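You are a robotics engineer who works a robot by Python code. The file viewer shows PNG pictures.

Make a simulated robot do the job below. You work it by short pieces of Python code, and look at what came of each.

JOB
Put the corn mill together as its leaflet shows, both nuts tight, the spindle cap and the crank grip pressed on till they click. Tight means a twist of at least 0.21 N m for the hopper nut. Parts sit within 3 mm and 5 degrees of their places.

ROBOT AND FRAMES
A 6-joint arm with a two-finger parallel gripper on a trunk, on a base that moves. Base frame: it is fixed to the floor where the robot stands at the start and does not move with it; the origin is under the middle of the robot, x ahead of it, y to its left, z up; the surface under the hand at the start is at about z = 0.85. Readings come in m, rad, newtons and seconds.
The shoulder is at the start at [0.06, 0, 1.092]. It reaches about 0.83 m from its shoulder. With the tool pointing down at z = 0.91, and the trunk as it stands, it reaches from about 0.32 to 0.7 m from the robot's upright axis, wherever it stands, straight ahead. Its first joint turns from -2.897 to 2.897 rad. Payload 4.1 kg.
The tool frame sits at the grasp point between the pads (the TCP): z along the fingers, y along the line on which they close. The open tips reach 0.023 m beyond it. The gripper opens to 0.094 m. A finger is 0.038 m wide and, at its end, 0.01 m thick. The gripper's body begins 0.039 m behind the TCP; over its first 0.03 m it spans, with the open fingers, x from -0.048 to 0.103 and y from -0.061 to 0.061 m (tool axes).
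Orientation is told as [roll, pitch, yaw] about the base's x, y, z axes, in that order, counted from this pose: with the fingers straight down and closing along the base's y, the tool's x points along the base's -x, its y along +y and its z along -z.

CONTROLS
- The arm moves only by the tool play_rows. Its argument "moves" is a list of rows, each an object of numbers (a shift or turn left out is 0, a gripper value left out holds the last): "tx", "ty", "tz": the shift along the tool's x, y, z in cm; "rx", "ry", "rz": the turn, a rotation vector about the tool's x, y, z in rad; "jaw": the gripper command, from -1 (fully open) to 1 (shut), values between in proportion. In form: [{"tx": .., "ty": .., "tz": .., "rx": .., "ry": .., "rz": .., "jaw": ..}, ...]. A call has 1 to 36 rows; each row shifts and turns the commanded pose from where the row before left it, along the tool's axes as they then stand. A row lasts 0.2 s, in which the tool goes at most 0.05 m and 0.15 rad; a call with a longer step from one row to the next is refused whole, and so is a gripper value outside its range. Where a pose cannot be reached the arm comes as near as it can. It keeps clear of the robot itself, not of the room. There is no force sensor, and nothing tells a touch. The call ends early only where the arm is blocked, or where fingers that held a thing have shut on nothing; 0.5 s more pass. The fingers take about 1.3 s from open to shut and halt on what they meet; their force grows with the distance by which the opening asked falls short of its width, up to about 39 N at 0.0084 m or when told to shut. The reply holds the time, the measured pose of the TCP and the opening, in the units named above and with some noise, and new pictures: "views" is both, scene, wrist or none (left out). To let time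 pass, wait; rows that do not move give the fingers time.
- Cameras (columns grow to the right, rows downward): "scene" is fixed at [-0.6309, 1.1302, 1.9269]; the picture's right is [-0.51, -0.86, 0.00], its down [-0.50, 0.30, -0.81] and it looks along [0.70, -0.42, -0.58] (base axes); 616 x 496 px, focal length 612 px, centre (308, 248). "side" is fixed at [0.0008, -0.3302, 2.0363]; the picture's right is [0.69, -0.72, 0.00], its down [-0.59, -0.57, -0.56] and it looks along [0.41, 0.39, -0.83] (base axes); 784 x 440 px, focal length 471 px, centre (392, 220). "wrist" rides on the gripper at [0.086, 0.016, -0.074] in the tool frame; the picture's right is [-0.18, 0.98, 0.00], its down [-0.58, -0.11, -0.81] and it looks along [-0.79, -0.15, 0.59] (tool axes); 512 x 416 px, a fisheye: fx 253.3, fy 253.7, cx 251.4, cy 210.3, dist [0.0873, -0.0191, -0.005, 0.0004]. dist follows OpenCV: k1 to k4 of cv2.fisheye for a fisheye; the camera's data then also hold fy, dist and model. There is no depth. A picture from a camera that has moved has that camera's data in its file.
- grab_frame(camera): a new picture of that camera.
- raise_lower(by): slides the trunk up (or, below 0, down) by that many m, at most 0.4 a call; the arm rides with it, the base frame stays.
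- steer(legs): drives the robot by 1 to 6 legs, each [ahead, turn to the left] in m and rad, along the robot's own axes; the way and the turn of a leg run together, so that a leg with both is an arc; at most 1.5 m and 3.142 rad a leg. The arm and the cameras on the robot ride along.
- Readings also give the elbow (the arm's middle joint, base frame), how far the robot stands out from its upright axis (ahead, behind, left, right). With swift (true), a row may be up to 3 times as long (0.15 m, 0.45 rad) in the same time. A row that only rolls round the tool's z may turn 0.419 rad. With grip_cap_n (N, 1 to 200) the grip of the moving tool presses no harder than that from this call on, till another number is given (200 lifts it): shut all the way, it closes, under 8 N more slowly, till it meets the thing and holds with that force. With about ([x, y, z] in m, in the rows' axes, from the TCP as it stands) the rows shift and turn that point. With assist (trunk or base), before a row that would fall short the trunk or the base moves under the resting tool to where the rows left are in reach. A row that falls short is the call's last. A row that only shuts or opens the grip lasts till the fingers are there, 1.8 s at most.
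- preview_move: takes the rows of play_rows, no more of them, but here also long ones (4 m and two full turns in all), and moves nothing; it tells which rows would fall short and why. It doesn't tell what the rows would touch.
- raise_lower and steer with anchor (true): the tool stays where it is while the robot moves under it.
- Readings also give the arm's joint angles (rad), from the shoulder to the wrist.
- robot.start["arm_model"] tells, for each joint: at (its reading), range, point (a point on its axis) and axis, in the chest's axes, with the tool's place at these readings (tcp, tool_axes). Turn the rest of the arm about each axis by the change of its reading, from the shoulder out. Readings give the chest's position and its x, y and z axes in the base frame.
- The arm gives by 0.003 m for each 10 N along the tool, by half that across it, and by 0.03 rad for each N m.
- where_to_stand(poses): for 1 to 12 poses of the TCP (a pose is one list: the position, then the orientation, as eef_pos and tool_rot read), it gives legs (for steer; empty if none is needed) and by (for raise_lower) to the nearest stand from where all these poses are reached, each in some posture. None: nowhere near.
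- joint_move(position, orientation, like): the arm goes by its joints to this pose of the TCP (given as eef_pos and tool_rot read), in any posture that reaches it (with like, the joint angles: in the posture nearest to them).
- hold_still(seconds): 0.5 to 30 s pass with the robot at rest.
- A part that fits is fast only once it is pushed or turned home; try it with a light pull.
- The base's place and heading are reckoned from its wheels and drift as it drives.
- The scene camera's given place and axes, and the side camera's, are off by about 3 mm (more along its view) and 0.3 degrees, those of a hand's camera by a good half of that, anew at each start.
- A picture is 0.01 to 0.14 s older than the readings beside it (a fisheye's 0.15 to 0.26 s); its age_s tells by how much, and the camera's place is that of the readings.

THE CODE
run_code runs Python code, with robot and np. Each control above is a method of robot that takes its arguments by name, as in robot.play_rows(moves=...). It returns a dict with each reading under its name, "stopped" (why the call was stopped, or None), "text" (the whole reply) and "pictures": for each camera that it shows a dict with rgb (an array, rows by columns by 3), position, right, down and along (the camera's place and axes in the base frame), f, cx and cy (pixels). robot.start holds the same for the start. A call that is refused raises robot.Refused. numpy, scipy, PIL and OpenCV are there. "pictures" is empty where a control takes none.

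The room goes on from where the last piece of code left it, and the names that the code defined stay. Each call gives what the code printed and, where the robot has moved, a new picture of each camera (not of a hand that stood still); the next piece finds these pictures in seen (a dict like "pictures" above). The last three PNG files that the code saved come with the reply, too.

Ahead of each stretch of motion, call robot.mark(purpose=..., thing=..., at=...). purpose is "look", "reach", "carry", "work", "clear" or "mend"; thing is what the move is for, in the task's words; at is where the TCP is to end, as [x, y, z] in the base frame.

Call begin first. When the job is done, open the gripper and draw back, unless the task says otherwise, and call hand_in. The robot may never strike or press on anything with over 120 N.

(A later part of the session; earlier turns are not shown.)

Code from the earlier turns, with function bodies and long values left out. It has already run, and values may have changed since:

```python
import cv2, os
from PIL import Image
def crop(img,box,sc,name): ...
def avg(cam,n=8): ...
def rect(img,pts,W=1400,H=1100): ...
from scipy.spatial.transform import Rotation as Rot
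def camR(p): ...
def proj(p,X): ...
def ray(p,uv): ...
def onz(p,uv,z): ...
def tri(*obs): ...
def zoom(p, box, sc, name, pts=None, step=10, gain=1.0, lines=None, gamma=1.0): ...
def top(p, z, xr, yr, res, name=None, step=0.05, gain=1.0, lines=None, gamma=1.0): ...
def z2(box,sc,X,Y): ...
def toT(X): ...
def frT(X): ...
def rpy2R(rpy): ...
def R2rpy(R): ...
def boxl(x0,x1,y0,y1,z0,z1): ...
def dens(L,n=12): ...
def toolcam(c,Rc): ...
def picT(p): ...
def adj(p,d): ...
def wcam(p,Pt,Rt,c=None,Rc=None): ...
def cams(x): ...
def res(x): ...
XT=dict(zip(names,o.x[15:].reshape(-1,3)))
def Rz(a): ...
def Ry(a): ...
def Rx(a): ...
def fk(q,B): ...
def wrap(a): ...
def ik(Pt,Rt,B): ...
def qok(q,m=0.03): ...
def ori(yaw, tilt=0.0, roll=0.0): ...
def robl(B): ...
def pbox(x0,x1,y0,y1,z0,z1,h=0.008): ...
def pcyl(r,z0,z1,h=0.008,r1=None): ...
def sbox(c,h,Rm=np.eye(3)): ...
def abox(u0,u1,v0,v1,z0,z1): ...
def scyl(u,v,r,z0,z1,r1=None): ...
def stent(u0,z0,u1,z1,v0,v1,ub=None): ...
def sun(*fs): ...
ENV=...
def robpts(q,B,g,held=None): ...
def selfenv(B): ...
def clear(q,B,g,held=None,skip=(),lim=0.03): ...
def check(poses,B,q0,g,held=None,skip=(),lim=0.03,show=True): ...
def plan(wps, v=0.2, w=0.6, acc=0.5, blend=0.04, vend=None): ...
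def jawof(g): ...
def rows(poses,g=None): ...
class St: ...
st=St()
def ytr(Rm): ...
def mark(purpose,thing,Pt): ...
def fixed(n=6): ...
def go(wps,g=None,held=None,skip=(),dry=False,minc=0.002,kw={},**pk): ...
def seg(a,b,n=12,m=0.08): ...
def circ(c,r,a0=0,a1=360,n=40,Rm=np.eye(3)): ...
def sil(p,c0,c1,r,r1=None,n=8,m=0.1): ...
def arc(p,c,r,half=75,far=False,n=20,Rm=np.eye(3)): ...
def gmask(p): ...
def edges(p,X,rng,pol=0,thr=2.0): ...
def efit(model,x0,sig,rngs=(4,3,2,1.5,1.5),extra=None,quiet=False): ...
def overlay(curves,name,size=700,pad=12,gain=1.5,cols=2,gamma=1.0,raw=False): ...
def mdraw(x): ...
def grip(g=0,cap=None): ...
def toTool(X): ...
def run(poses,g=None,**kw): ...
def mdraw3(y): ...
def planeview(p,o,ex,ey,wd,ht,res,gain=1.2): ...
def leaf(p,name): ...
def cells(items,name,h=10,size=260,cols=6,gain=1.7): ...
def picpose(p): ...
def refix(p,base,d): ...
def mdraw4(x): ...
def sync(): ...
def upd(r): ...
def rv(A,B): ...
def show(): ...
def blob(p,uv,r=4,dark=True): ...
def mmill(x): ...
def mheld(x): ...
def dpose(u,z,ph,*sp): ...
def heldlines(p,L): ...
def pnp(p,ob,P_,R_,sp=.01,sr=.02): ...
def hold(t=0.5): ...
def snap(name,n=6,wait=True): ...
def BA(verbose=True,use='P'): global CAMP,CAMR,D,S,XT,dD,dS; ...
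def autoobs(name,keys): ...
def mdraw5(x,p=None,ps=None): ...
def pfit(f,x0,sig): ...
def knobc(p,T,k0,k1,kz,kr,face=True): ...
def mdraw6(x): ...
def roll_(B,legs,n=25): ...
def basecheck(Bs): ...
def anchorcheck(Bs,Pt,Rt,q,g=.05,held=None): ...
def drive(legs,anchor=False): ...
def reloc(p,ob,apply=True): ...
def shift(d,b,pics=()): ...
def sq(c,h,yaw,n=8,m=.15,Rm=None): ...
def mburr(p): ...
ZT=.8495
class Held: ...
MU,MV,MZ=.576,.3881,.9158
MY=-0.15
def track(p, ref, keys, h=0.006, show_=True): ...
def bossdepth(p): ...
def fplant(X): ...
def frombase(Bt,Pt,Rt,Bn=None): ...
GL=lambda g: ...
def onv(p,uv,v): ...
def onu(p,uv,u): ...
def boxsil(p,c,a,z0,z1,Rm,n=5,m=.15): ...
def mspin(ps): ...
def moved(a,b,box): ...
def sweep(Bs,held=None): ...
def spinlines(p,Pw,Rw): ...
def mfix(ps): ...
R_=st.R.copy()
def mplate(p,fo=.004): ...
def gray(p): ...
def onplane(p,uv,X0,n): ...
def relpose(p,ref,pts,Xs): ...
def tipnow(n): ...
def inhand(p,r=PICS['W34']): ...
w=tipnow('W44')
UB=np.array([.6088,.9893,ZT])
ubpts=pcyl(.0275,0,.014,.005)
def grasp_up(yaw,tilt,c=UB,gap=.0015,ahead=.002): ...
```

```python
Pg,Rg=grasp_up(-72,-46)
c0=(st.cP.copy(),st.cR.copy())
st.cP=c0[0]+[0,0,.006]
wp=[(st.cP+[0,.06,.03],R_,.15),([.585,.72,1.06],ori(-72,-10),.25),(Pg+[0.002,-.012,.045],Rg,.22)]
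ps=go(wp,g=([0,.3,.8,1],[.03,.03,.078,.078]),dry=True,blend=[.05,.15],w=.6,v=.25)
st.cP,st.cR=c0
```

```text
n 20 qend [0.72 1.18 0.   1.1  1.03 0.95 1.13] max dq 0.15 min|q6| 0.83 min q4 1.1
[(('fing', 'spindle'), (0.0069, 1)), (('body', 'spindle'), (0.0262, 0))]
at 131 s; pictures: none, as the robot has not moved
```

```python
mark('clear','spindle',wp[0][0])
run([(st.cP,st.cR),(st.cP+[-.0005,.0007,.0035],R_),(st.cP+[-.001,.0014,.0062],R_)]); grip(.035)
mark('reach','upper burr',Pg)
go(wp,g=([0,.3,.8,1],[.035,.035,.078,.078]),blend=[.05,.15],w=.6,v=.25)
w=snap('W45'); show(); S,D=fixed(10)
c=proj(w,UB+[0,0,.0135])[0]; print(c); zoom(w,(c[0]-70,c[1]-70,c[0]+70,c[1]+70),6,'a.png',gain=1.3,lines=[proj(w,circ(UB+[0,0,.0135],.0275))])
ims=[]
for p in (S,D):
    c=proj(p,[MU,MV,.985])[0]; ims.append(zoom(p,(c[0]-35,c[1]-35,c[0]+35,c[1]+35),10,None,gain=1.3,pts=proj(p,[[MU,MV,1.0437]])))
Image.fromarray(np.hstack([cv2.resize(i,(700,700)) for i in ims])).save('c.png')
```

```text
t 131.6 stopped None P [0.5753 0.4085 1.0199] ytr [-86.57  40.17   0.41] g 0.0107 q [ 1.325  0.515  0.     2.005 -1.037  0.838  2.26 ] B [0.1406 0.4895 1.2695 1.1541]
  pic-cmd mm [0.1 1.  1.4] mrad [-1.7 -7.1 -6.1]  pic-read mm [-0.9 -0.3  0.3] [-2.2 -0.2  2.7]
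t 132.6 stopped None P [0.5744 0.4088 1.0181] ytr [-86.5   39.76   0.08] g 0.0346 q [ 1.328  0.515  0.     2.005 -1.026  0.836  2.248] B [0.1405 0.4896 1.2695 1.1545]
  pic-cmd mm [-0.9  1.4 -0.3] mrad [ 5.3 -2.3 -8.6]  pic-read mm [-1.2 -0.4 -1.4] [-0.7 -2.7  0.9]
n 20 qend [0.72 1.17 0.   1.11 1.04 0.95 1.13] max dq 0.15 min|q6| 0.83 min q4 1.11
[(('fing', 'spindle'), (0.0102, 1)), (('body', 'spindle'), (0.0273, 0))]
t 136.9 stopped None P [0.6151 0.9721 0.9269] ytr [-72.3  -46.04  -0.11] g 0.0768 q [0.716 1.182 0.    1.091 1.03  0.955 1.143] B [0.1406 0.4897 1.2695 1.1545]
  pic-cmd mm [ 2.6 -0.1  1.3] mrad [ 0.3  1.5 -3.8]  pic-read mm [-0.3 -2.3  0.3] [-1.1 -1.2 -2.1]
t 137.4 stopped None P [0.6154 0.9717 0.9268] ytr [-72.32 -46.03  -0.02] g 0.0768 q [0.717 1.182 0.    1.093 1.031 0.953 1.141] B [0.1405 0.4897 1.2695 1.1545]
  pic-cmd mm [ 2.9 -0.5  1.1] mrad [ 0.5  0.4 -5.4]  pic-read mm [-0.3 -2.3  0.2] [-1.3 -0.9 -2.3]
[256.6528 158.2609]
at 137 s; pictures: scene, wrist, side, a.png, c.png
```

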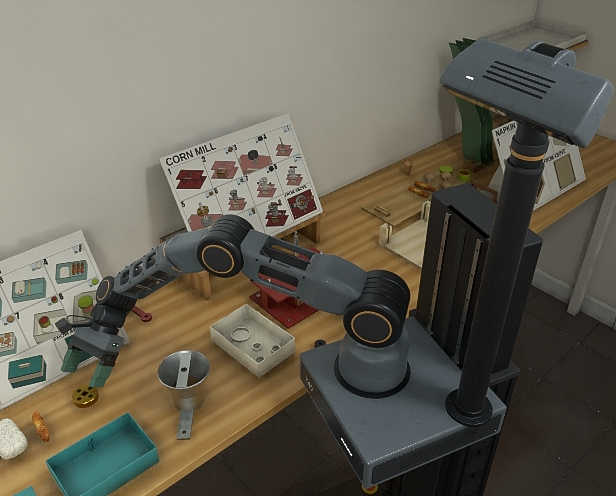

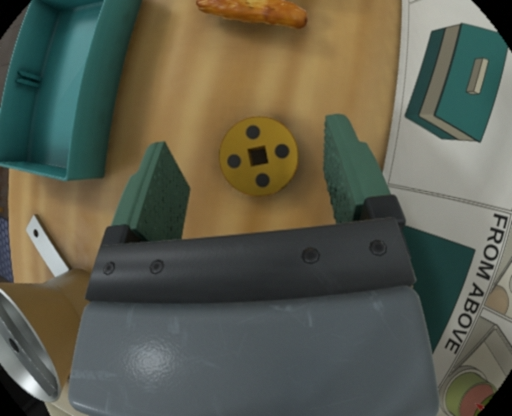

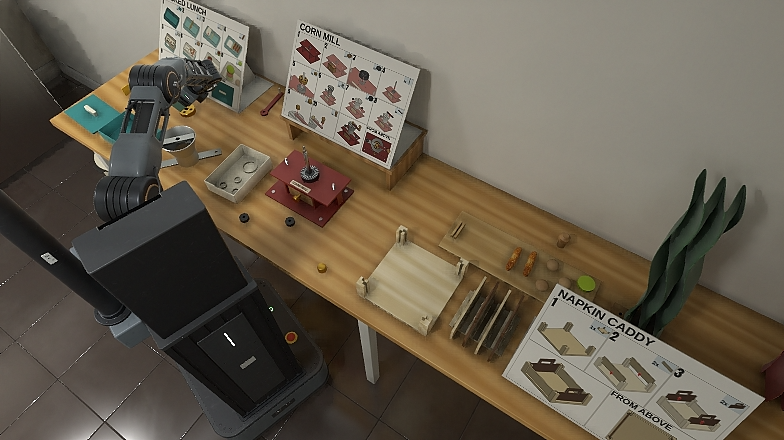

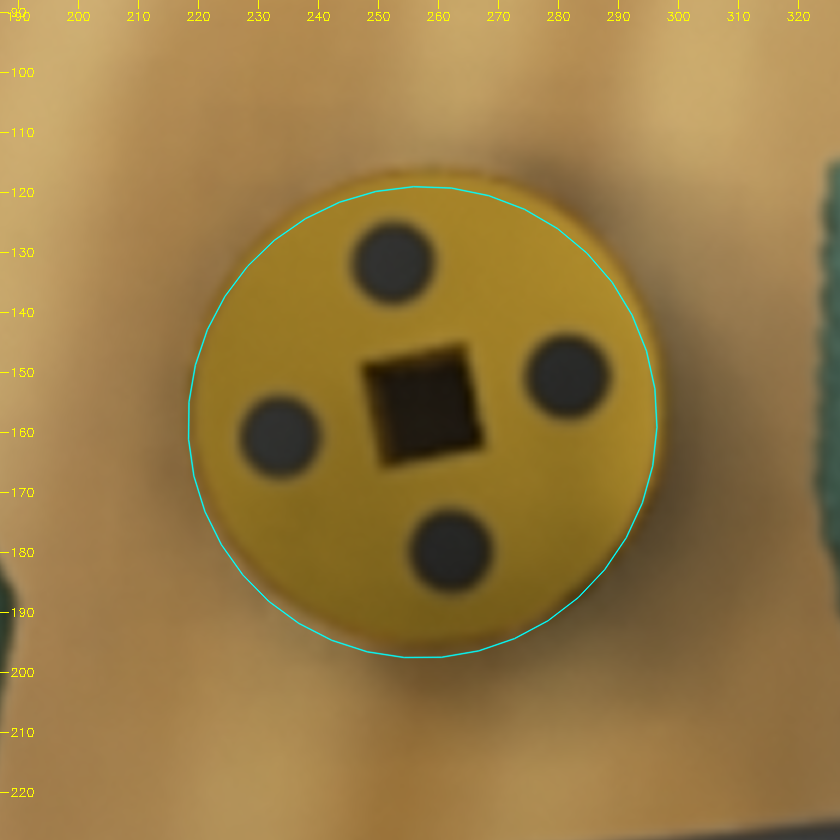

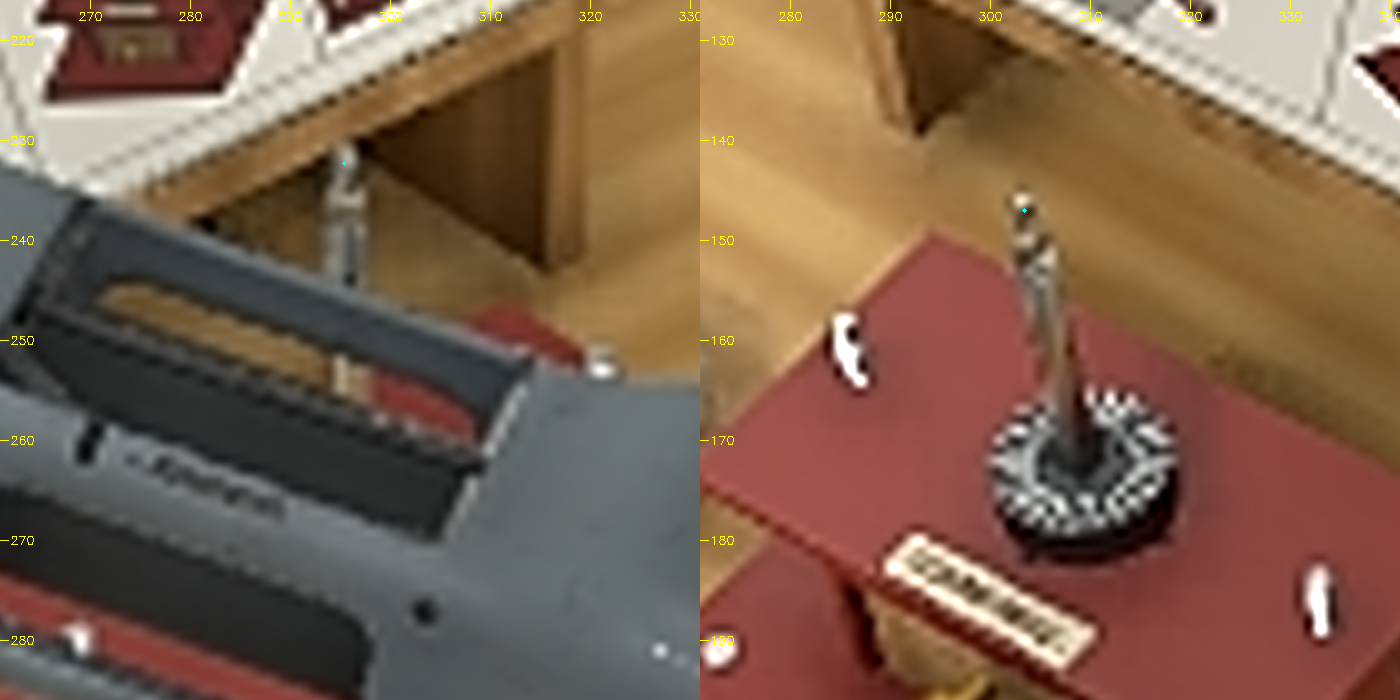

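```python
def mup(p,z=None,Rm0=np.eye(3)):
    def m(x):
        c=np.array([x[0],x[1],z]); Rm=Rz(x[2]); L=[circ(c,x[3],0,360,60)]+sq(c,x[4],x[2])+[circ(c+Rm@[x[5]*np.cos(a),x[5]*np.sin(a),0],x[6],0,360,20) for a in np.arange(4)*np.pi/2]
        return [(p,l) for l in L]
    return m
m=mup(w,ZT+.014); xu=efit(m,[.6088,.9913,np.radians(21),.0275,.0064,.0172,.005],[.003,.003,.1,.002,.001,.001,.001]); print(np.degrees(xu[2]))
overlay(m(xu),'a.png')
zoom(w,(90,90,420,260),4,'b.png',gain=1.6,lines=heldlines(w,GL(st.g)),step=20)
```

```text
fit [0.60887, 0.99112, 0.3804, 0.02777, 0.00616, 0.01707, 0.00483] 
  sd [4e-05, 4e-05, 0.00335, 6e-05, 7e-05, 6e-05, 4e-05] n 172 med px 0.13
21.795212356286946
at 137 s; pictures: a.png, b.png
```

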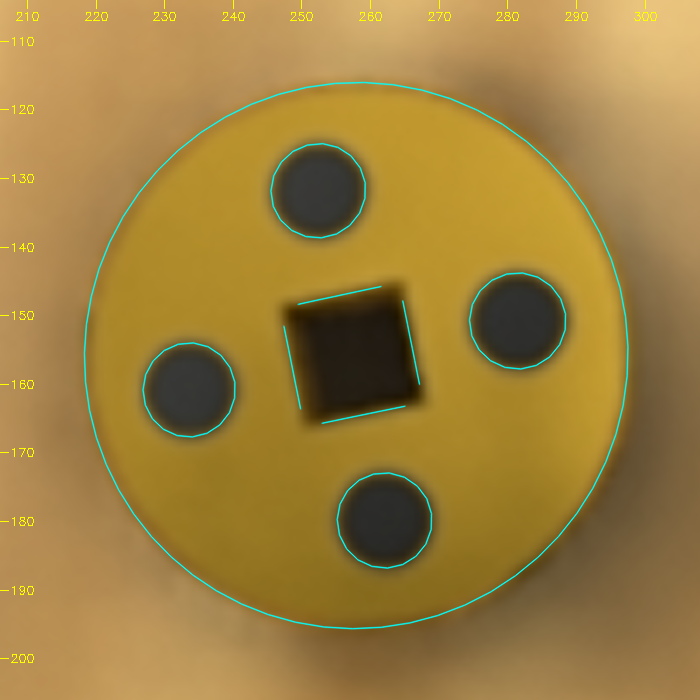

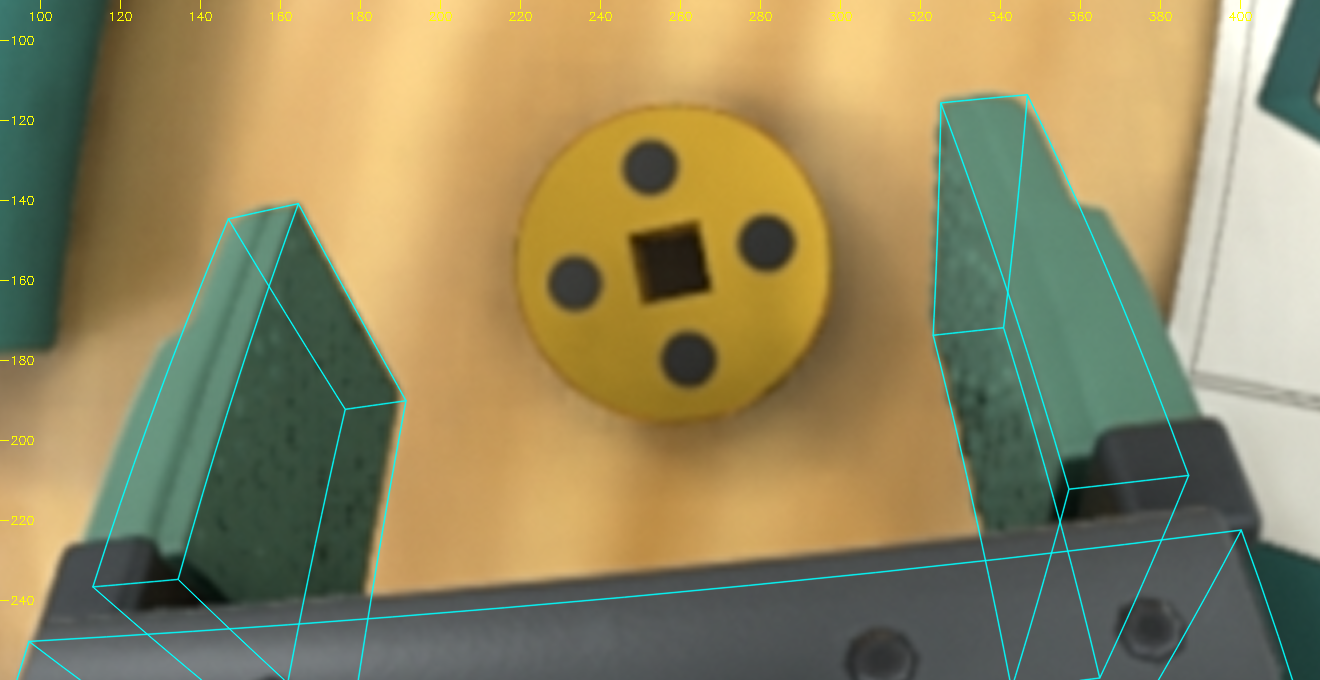

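```python
UB=np.array([xu[0],xu[1],ZT]); Pg,Rg=grasp_up(-72,-46,UB,.001,.001)
mark('reach','upper burr',Pg)
go([(Pg+[-.001,0,.012],Rg,.1),(Pg+[-.001,0,0],Rg,.04)],g=.07,blend=.008,skip=('table',))
w=snap('W46'); show()
m=mup(w,ZT+.014); x2=efit(m,xu,[.003,.003,.1,.002,.001,.001,.001]); print(toTool([x2[0],x2[1],ZT]), st.P+st.R@[-.019,0,.023])
```

```text
n 6 qend [0.69 1.3  0.   1.   1.06 0.92 1.12] max dq 0.04 min|q6| 0.92 min q4 1.0
[(('fing', 'upper'), (0.0065, 5)), (('body', 'upper'), (0.0298, 5))]
t 138.8 stopped None P [0.6126 0.9873 0.8809] ytr [-72.27 -45.98  -0.03] g 0.0696 q [0.691 1.319 0.    0.967 1.047 0.93  1.141] B [0.1405 0.4896 1.2695 1.1545]
  pic-cmd mm [3.3 0.3 0.8] mrad [-0.5  0.2 -4.4]  pic-read mm [-0.8 -1.8 -0.3] [-0.7 -2.8 -2.4]
t 139.3 stopped None P [0.6128 0.9872 0.8811] ytr [-72.25 -45.97   0.02] g 0.0696 q [0.693 1.318 0.    0.969 1.047 0.93  1.14 ] B [0.1405 0.4897 1.2695 1.1545]
  pic-cmd mm [3.6 0.2 0.9] mrad [-0.4 -0.4 -4.6]  pic-read mm [-0.8 -1.9 -0.3] [-0.7 -3.4 -2.7]
fit [0.60894, 0.991, 0.38139, 0.0274, 0.00617, 0.01708, 0.00489] 
  sd [3e-05, 4e-05, 0.00252, 6e-05, 5e-05, 4e-05, 3e-05] n 160 med px 0.14
[-0.0194 -0.0025  0.0254] [0.6118 0.9904 0.8514]
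at 139 s; pictures: scene, wrist, side
```

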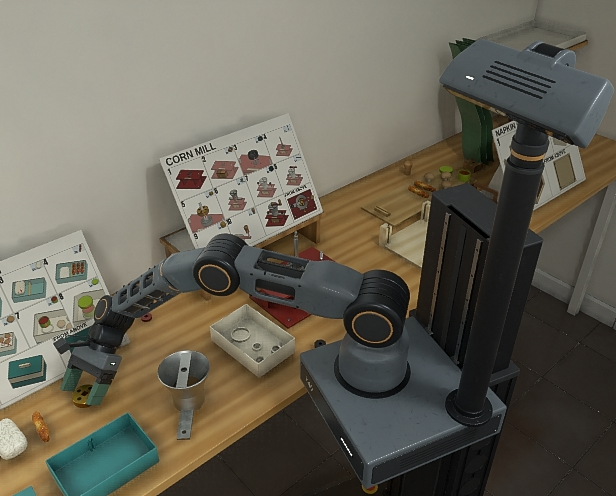

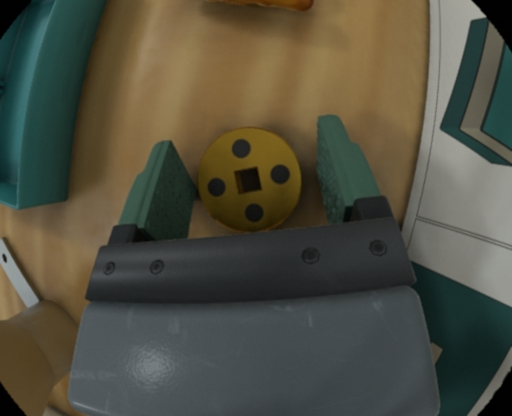

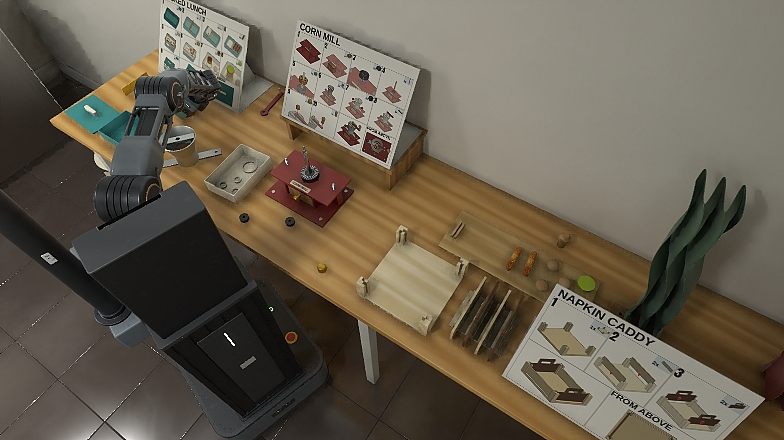

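```python
grip(0); w=snap('W47'); show()
def mup6(p):
    def m(x):
        c=np.array(x[:3]); Rm=Rot.from_rotvec([x[4],x[5],0]).as_matrix()@Rz(x[3]); L=[circ(c,.0275,0,360,60,Rm)]+sq(c,.0062,0,Rm=Rm)+[circ(c+Rm@[.01707*np.cos(a),.01707*np.sin(a),0],.00488,0,360,20,Rm) for a in np.arange(4)*np.pi/2]
        return [(p,l) for l in L]
    return m
c=np.array([x2[0],x2[1],ZT+.014]); c=c-st.R[:,1]*toTool(c)[1]
m=mup6(w); x3=efit(m,[*c,x2[2],0,0],[.003,.003,.002,.1,.001,.001]); overlay(m(x3),'a.png'); print(np.degrees(x3[3]),toTool(x3[:3]))
```

```text
t 140.8 stopped None P [0.6127 0.9872 0.881 ] ytr [-72.26 -45.97  -0.01] g 0.0551 q [0.693 1.318 0.    0.969 1.047 0.93  1.141] B [0.1405 0.4896 1.2695 1.1545]
  pic-cmd mm [3.5 0.2 0.8] mrad [-0.5 -0.1 -4.5]  pic-read mm [-0.8 -1.8 -0.3] [-0.7 -3.1 -2.5]
t 141.3 stopped None P [0.6127 0.9872 0.881 ] ytr [-72.26 -45.97  -0.01] g 0.0551 q [0.691 1.318 0.    0.969 1.047 0.93  1.141] B [0.1405 0.4897 1.2695 1.1545]
  pic-cmd mm [3.5 0.2 0.8] mrad [-0.6 -0.1 -4.5]  pic-read mm [-0.9 -1.9 -0.3] [-0.8 -3.1 -2.5]
fit [0.6107, 0.99152, 0.86333, 0.37433, 0.0002, 8e-05] 
  sd [4e-05, 4e-05, 0.00023, 0.00255, 0.00103, 0.001] n 149 med px 0.13
21.44756933651207 [-0.0094 -0.0005  0.0157]
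at 141 s; pictures: scene, wrist, side, a.png
```

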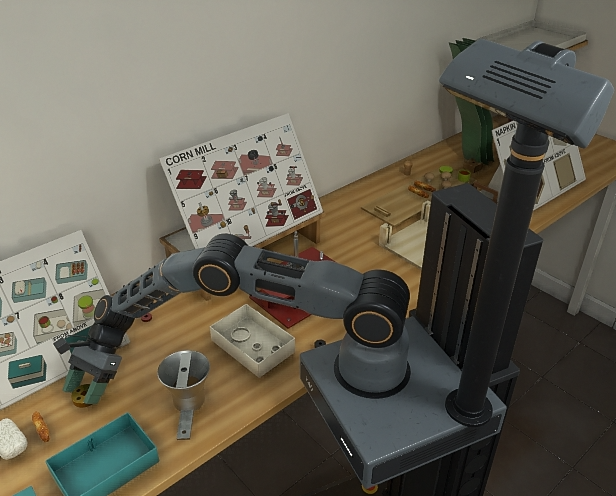

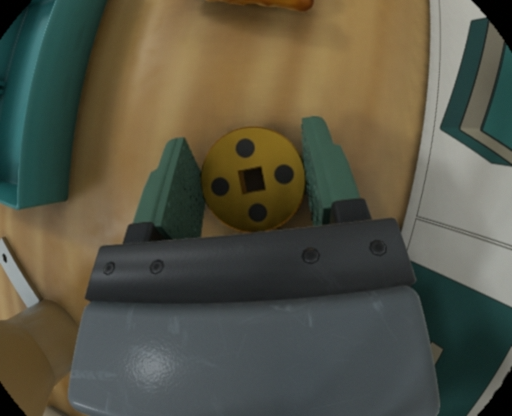

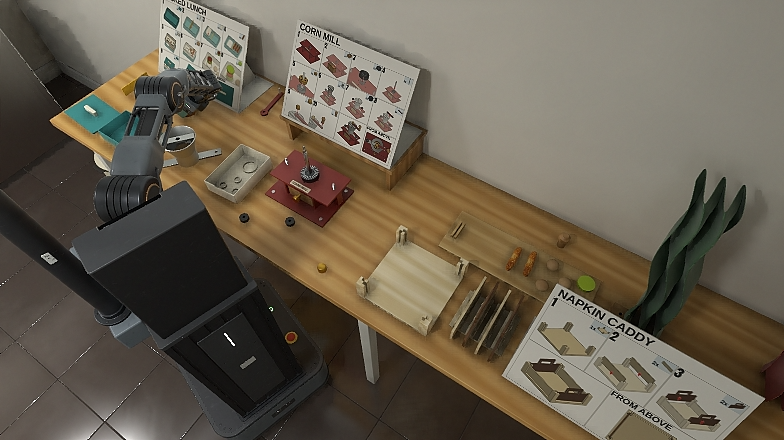

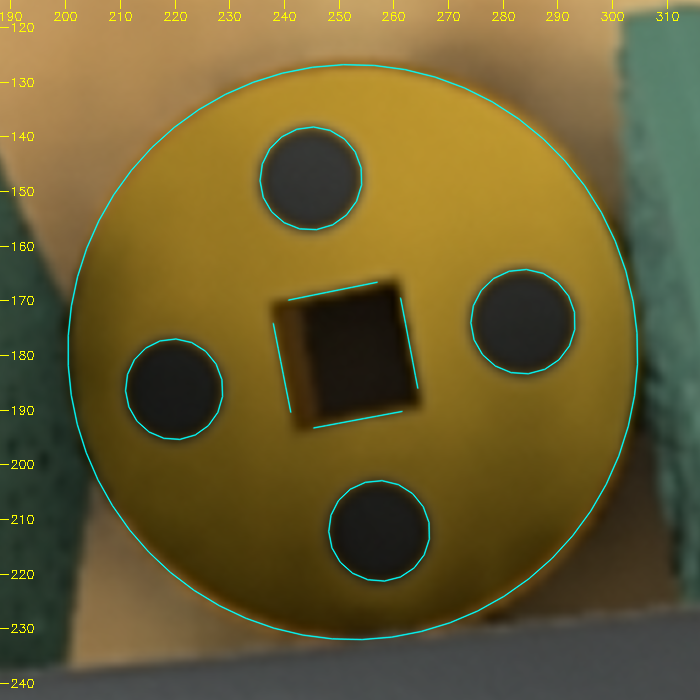

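```python
H=Held([x3[0],x3[1],ZT],Rz(x3[3]),ubpts); ENV.pop('upper'); ENV['spindle']=scyl(MU,MV,.006,.93,1.048); print(np.shape(H.pts))
mark('carry','upper burr',H.at([MU,MV,.9335],-.3)[0])
wp=[(st.cP+[0,0,.06],Rg,.15),H.at([.59,.72,1.06],8,.25),H.at([MU,MV+.002,1.085],-.3,.25),H.at([MU,MV+.002,1.056],-.3,.08)]
go(wp,held=H.pts,skip=('table',),blend=[.04,.1,.025],v=.25)
w=snap('W48'); show(); H.now()
zoom(w,(180,110,320,250),7,'a.png',gain=1.6)
```

```text
(358, 3)
n 20 qend [1.88 0.62 0.   1.6  0.67 1.44 0.75] max dq 0.16 min|q6| 0.92 min q4 1.0
[(('held', 'spindle'), (0.008, 19)), (('fing', 'spindle'), (0.0233, 19))]
t 145.5 stopped None P [0.577  0.3854 1.089 ] ytr [-93.95 -46.13   0.42] g 0.0551 q [1.88  0.62  0.    1.606 0.677 1.44  0.752] B [0.1406 0.4895 1.2695 1.1545]
  pic-cmd mm [0.8 0.  1.5] mrad [ 2.4 -5.3 -4.3]  pic-read mm [ 0.3 -0.7 -0.7] [-1.9  0.6 -0.7]
t 146.0 stopped None P [0.5769 0.3855 1.0892] ytr [-93.95 -46.11   0.41] g 0.0551 q [1.88  0.618 0.    1.606 0.677 1.44  0.752] B [0.1407 0.4896 1.2695 1.1544]
  pic-cmd mm [0.7 0.1 1.7] mrad [ 2.1 -5.2 -4.2]  pic-read mm [ 0.3 -0.8 -0.7] [-2.3 -0.6 -2.1]
part at [0.5769 0.3903 1.0577] rot xyz deg [ 0.12 -0.3  -0.54] lean mrad [-5.2 -2.1]
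at 146 s; pictures: scene, wrist, side, a.png
```

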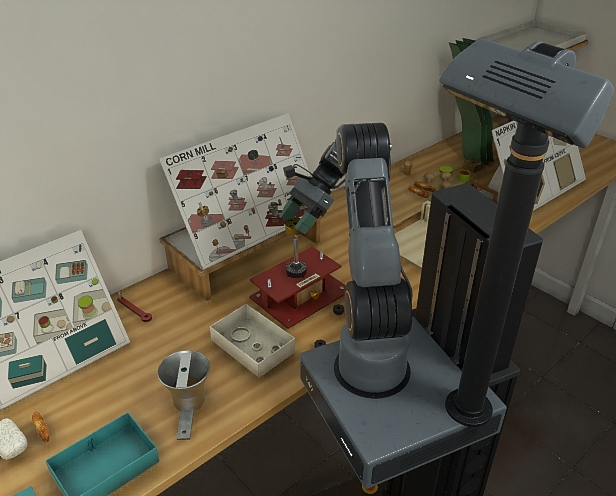

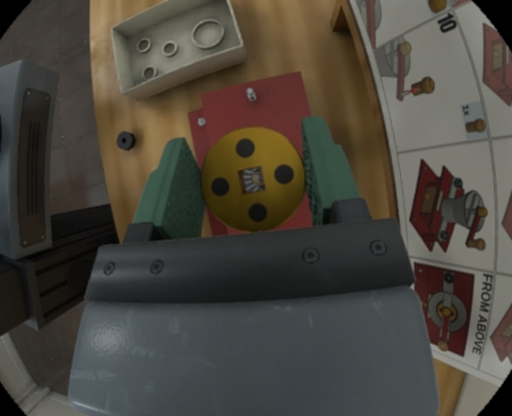

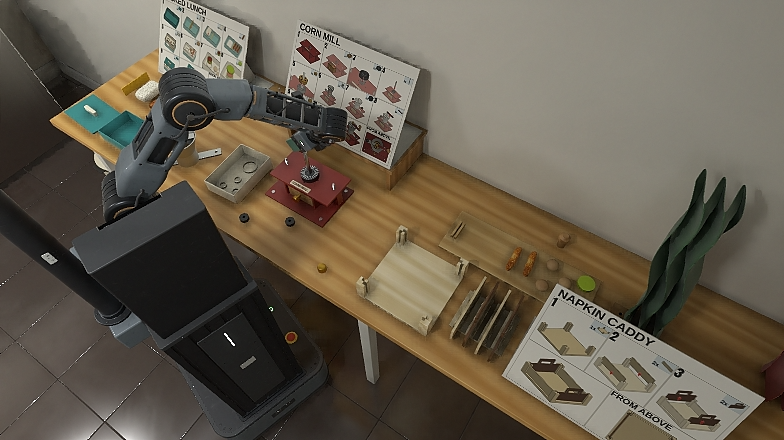

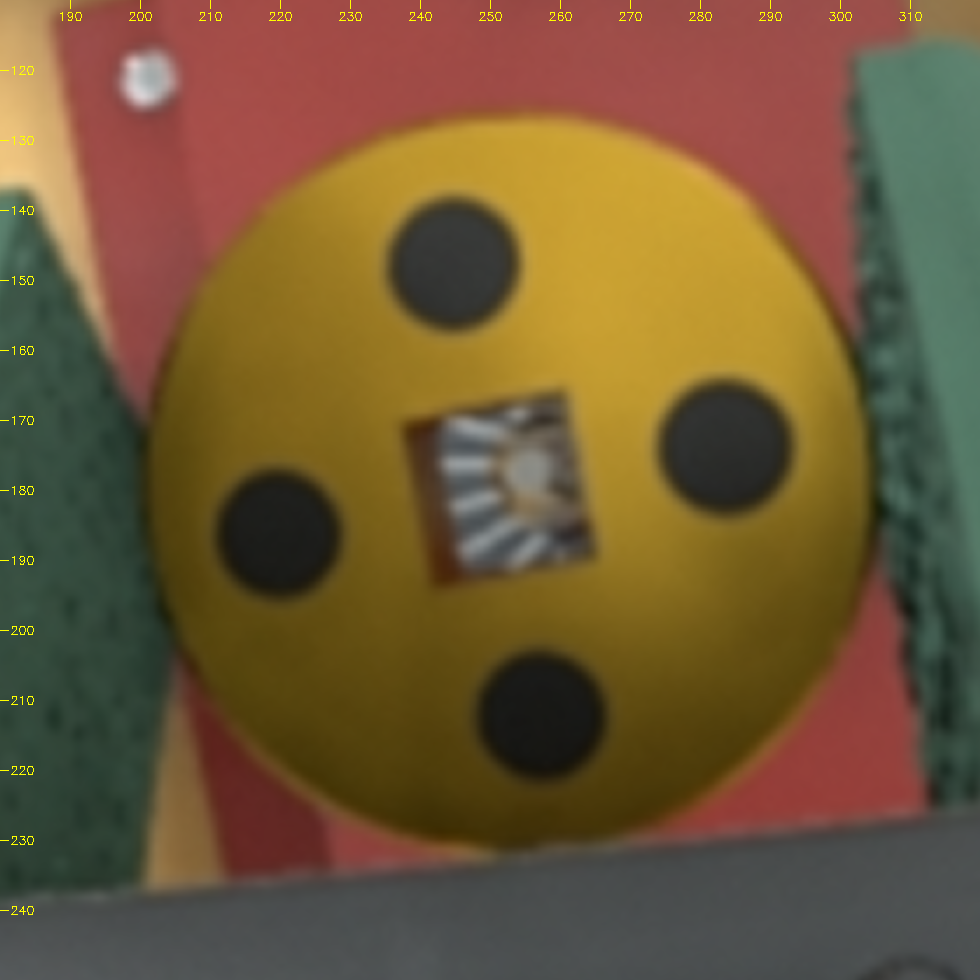

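```python
T_=onz(w,(255.7,177.0),1.047); print(T_)
c=st.P+st.R@(H.p+H.R@[0,0,.014])
m=mup6(w); x4=efit(m,[*c,-.009,0.002,-.005],[.002,.002,.002,.1,.02,.02]); print(np.degrees(x4[3]),toTool(x4[:3]))
# frame check on the mill's plate
T=lambda X:np.asarray(X,float)@Rz(np.radians(MY)).T+[MU,MV,MZ]; a=.112;b=.0607
zoom(w,(180,55,320,135),8,'a.png',gain=1.6,lines=[proj(w,seg(T((-b,a,0)),T((b,a,0)),20,0)),proj(w,seg(T((-b,a,0)),T((-b,0,0)),20,0)),proj(w,seg(T((b,a,0)),T((b,0,0)),20,0)),proj(w,circ(XT['studL'],.004)),proj(w,circ(XT['sFL'],.004))])
S,D=fixed(10)
ims=[]
for p in (S,D):
    c=proj(p,[MU,MV,1.04])[0]; ims.append(zoom(p,(c[0]-20,c[1]-20,c[0]+20,c[1]+20),17.5,None,gain=1.3,pts=proj(p,[[MU,MV,1.047]])))
Image.fromarray(np.hstack([cv2.resize(i,(700,700)) for i in ims])).save('c.png')
```

```text
[0.5768 0.3915 1.047 ]
fit [0.57684, 0.39022, 1.07159, -0.00989, 0.01969, -0.01237] 
  sd [4e-05, 4e-05, 0.00024, 0.00266, 0.0132, 0.01336] n 148 med px 0.15
-0.5667195246549496 [-0.0094 -0.0005  0.0156]
at 146 s; pictures: a.png, c.png
```

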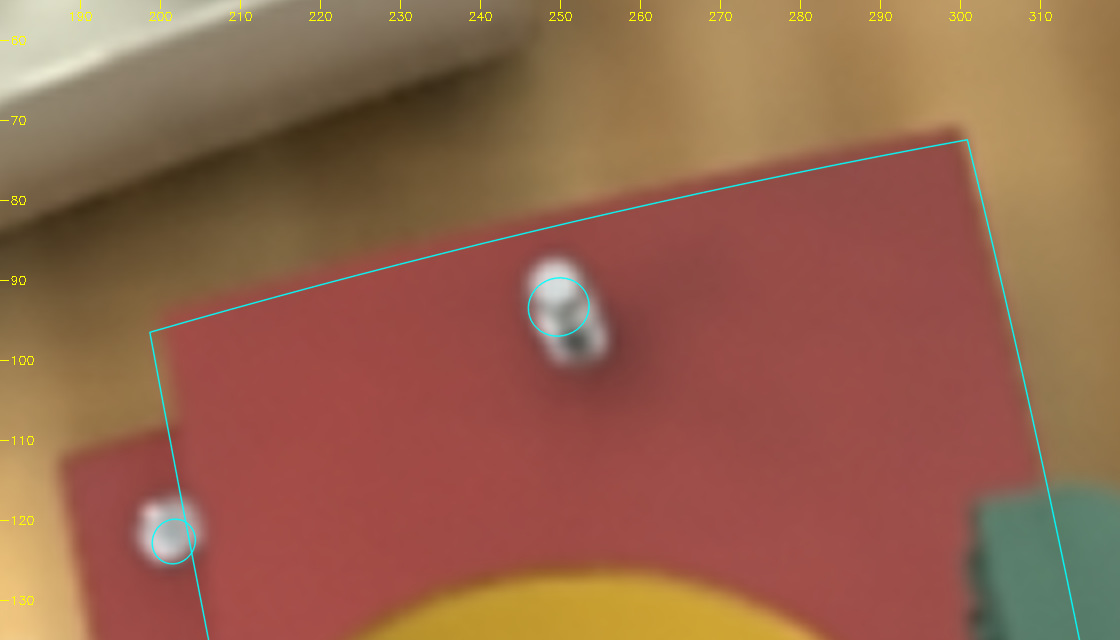

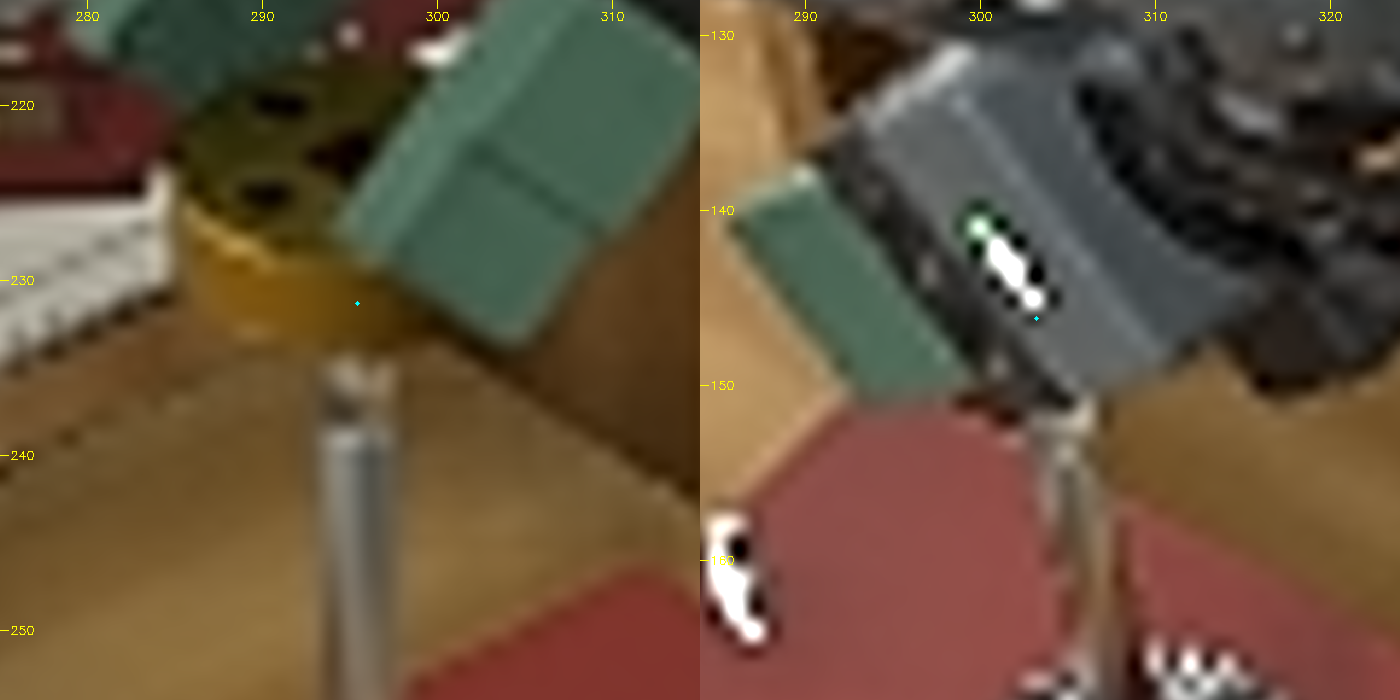

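```python
Rb=st.cR.copy()
go([(st.cP+[0,.0012,-.008],Rb,.04),(st.cP+[0,.0012,-.026],Rb,.04)],blend=.004,skip=('spindle',))
w=snap('W49'); show(); Pb=H.now()
ax=np.array([.5768,.3915])
zoom(w,(225,153,280,208),14,'a.png',gain=1.6,lines=[proj(w,circ([*Pb[:2],1.047],.0029))]+[proj(w,l) for l in sq([*Pb[:2],1.035],.0041,0,m=0)])
zoom(w,(225,153,280,208),14,'b.png',gain=1.6)
```

```text
n 5 qend [1.88 0.67 0.   1.62 0.68 1.4  0.72] max dq 0.01 min|q6| 1.4 min q4 1.6
[]
t 147.1 stopped None P [0.5768 0.3884 1.0645] ytr [-93.92 -46.22   0.39] g 0.0551 q [1.876 0.66  0.    1.623 0.684 1.395 0.717] B [0.1407 0.4895 1.2695 1.1545]
  pic-cmd mm [0.6 1.8 3. ] mrad [ 4.1 -5.2 -3.4]  pic-read mm [-0.5 -0.9 -0.6] [-0.3 -0.6 -1.3]
t 147.6 stopped None P [0.5767 0.3881 1.0646] ytr [-93.94 -46.19   0.41] g 0.0551 q [1.876 0.66  0.    1.623 0.684 1.395 0.717] B [0.1407 0.4896 1.2695 1.1544]
  pic-cmd mm [0.5 1.6 3.1] mrad [ 3.5 -5.3 -4. ]  pic-read mm [-0.5 -0.9 -0.6] [-0.9 -0.7 -1.9]
part at [0.5767 0.393  1.0331] rot xyz deg [ 0.2  -0.3  -0.53] lean mrad [-5.3 -3.5]
at 148 s; pictures: scene, wrist, side, a.png, b.png
```

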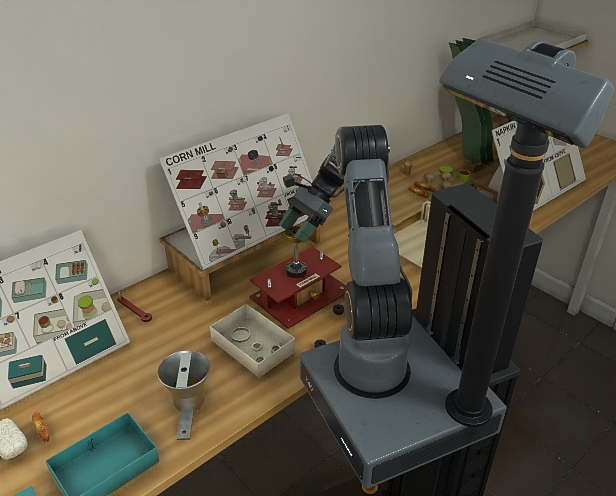

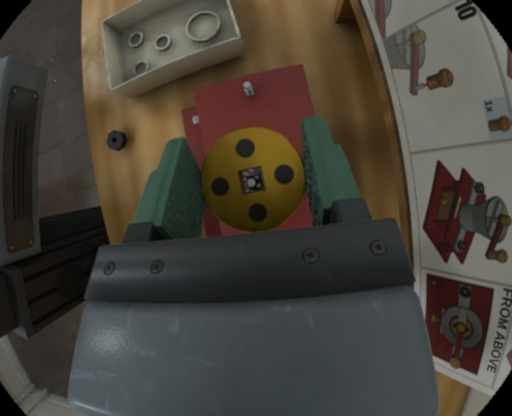

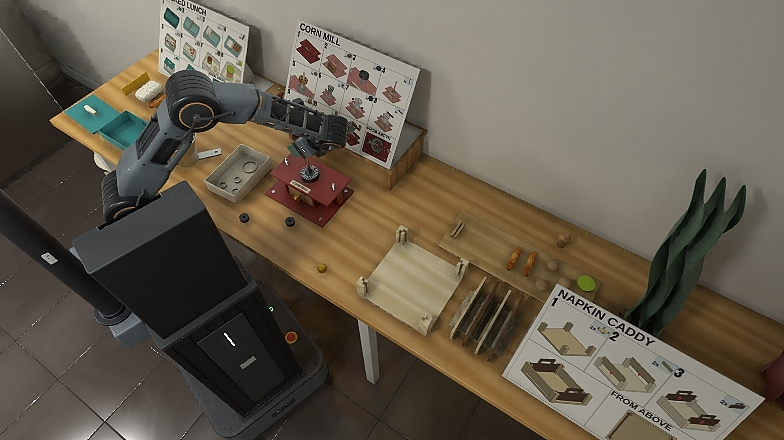

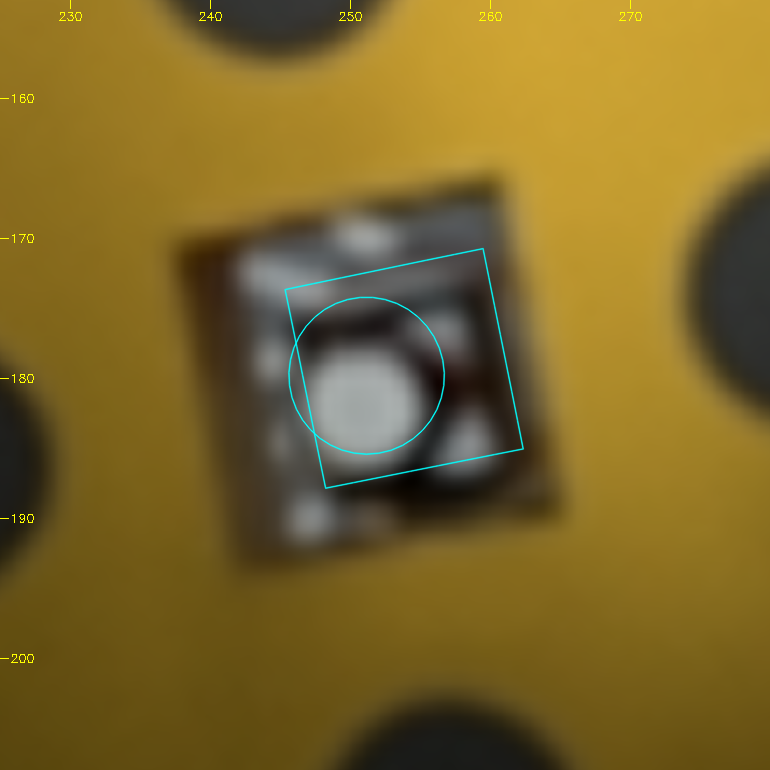

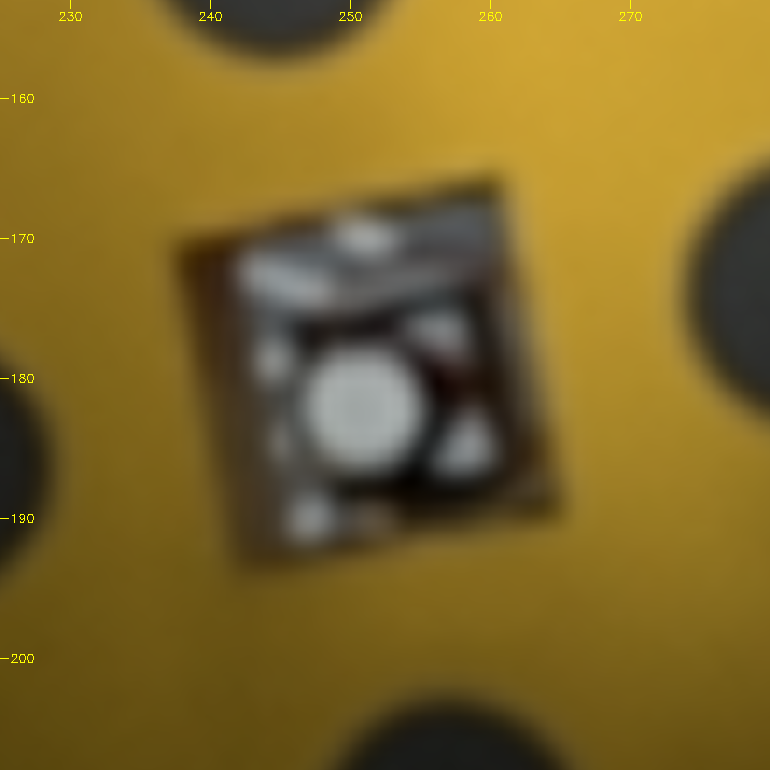

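```python
go([(st.cP+[-.0006,-.0014,-.001],Rb,.008),(st.cP+[-.0006,-.0014,-.009],Rb,.015)],blend=.0007,skip=('spindle',))
def burrpic(n):
    w=snap(n); show(); Pb=H.now()
    a=zoom(w,(220,153,275,208),12,None,gain=1.6,lines=[proj(w,circ([*Pb[:2],1.047],.0029))]+[proj(w,l) for l in sq([*Pb[:2],1.037],.0041,0,m=0)])
    b=zoom(w,(220,153,275,208),12,None,gain=1.6); Image.fromarray(np.hstack([a,b])).save('a.png'); return w
w=burrpic('W50')
```

```text
n 5 qend [1.88 0.68 0.   1.62 0.68 1.38 0.7 ] max dq 0.01 min|q6| 1.38 min q4 1.62
[]
t 148.9 stopped None P [0.5756 0.3854 1.0544] ytr [-93.98 -46.1    0.48] g 0.0551 q [1.88  0.679 0.    1.623 0.684 1.381 0.702] B [0.1406 0.4896 1.2695 1.1544]
  pic-cmd mm [-0.1  0.2  1.9] mrad [ 1.8 -6.1 -5.6]  pic-read mm [-0.8 -0.8  1.2] [-2.5 -1.5 -3.5]
t 149.4 stopped None P [0.5759 0.3854 1.0544] ytr [-93.96 -46.1    0.48] g 0.0551 q [1.88  0.679 0.    1.623 0.684 1.381 0.703] B [0.1407 0.4896 1.2695 1.1544]
  pic-cmd mm [0.3 0.3 1.9] mrad [ 2.  -6.1 -5.3]  pic-read mm [-0.8 -0.8  1.1] [-2.4 -1.5 -3.2]
part at [0.5759 0.3902 1.0229] rot xyz deg [ 0.12 -0.35 -0.6 ] lean mrad [-6.1 -2. ]
at 149 s; pictures: scene, wrist, side, a.png
```

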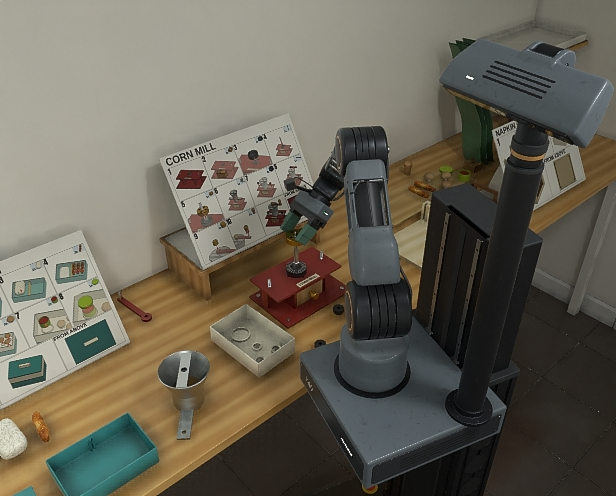

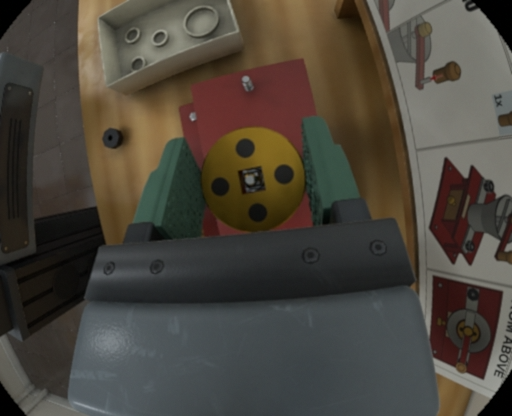

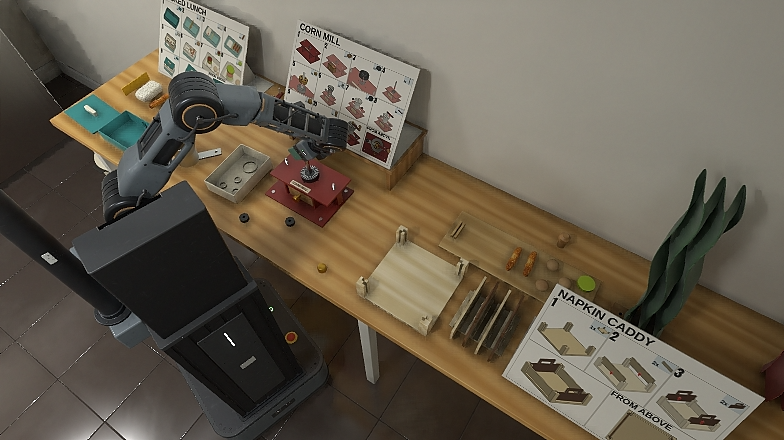

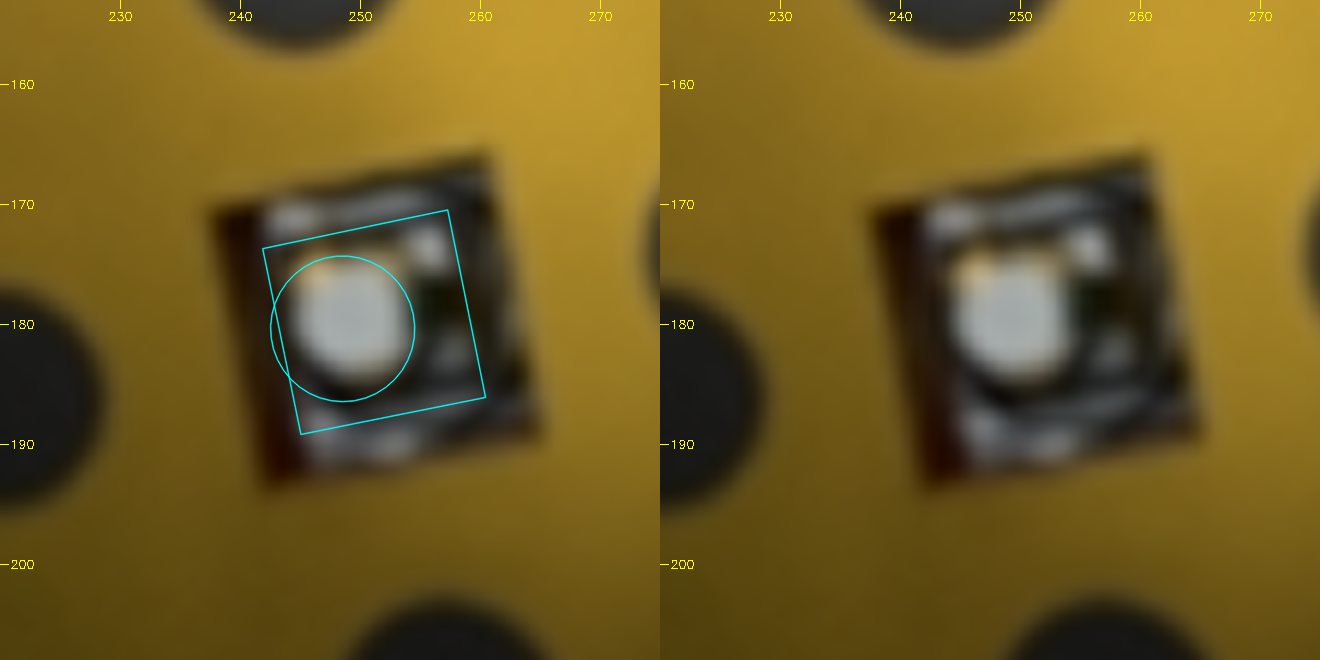

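```python
go([(st.cP+[0,0,-.008],Rb,.025),(st.cP+[0,0,-.063],Rb,.06),(st.cP+[0,0,-.0715],Rb,.03)],blend=.002,skip=('spindle',))
w=burrpic('W51')
zoom(w,(150,100,330,260),5,'b.png',gain=1.6,lines=[proj(w,circ([*H.now()[:2],1.047],.0029))])
```

```text
n 10 qend [1.88 0.83 0.   1.61 0.7  1.28 0.61] max dq 0.02 min|q6| 1.28 min q4 1.61
[(('fing', 'boss'), (0.0173, 9))]
t 151.4 stopped None P [0.5765 0.3861 0.9817] ytr [-93.91 -46.13   0.48] g 0.0551 q [1.88  0.829 0.    1.613 0.707 1.274 0.611] B [0.1406 0.4895 1.2695 1.1544]
  pic-cmd mm [0.9 1.  0.7] mrad [ 2.4 -6.1 -4.4]  pic-read mm [-0.5 -0.8 -0.1] [-1.9 -1.5 -2.2]
t 151.9 stopped None P [0.5765 0.3863 0.9818] ytr [-93.91 -46.1    0.47] g 0.0551 q [1.88  0.829 0.    1.613 0.707 1.272 0.611] B [0.1407 0.4896 1.2695 1.1544]
  pic-cmd mm [0.9 1.1 0.8] mrad [ 2.  -6.  -4.4]  pic-read mm [-0.4 -0.8 -0.1] [-2.4 -1.4 -2.3]
part at [0.5765 0.3911 0.9503] rot xyz deg [ 0.11 -0.34 -0.55] lean mrad [-6.  -1.9]
part at [0.5765 0.3911 0.9503] rot xyz deg [ 0.11 -0.34 -0.55] lean mrad [-6.  -1.9]
at 152 s; pictures: scene, wrist, side, a.png, b.png
```

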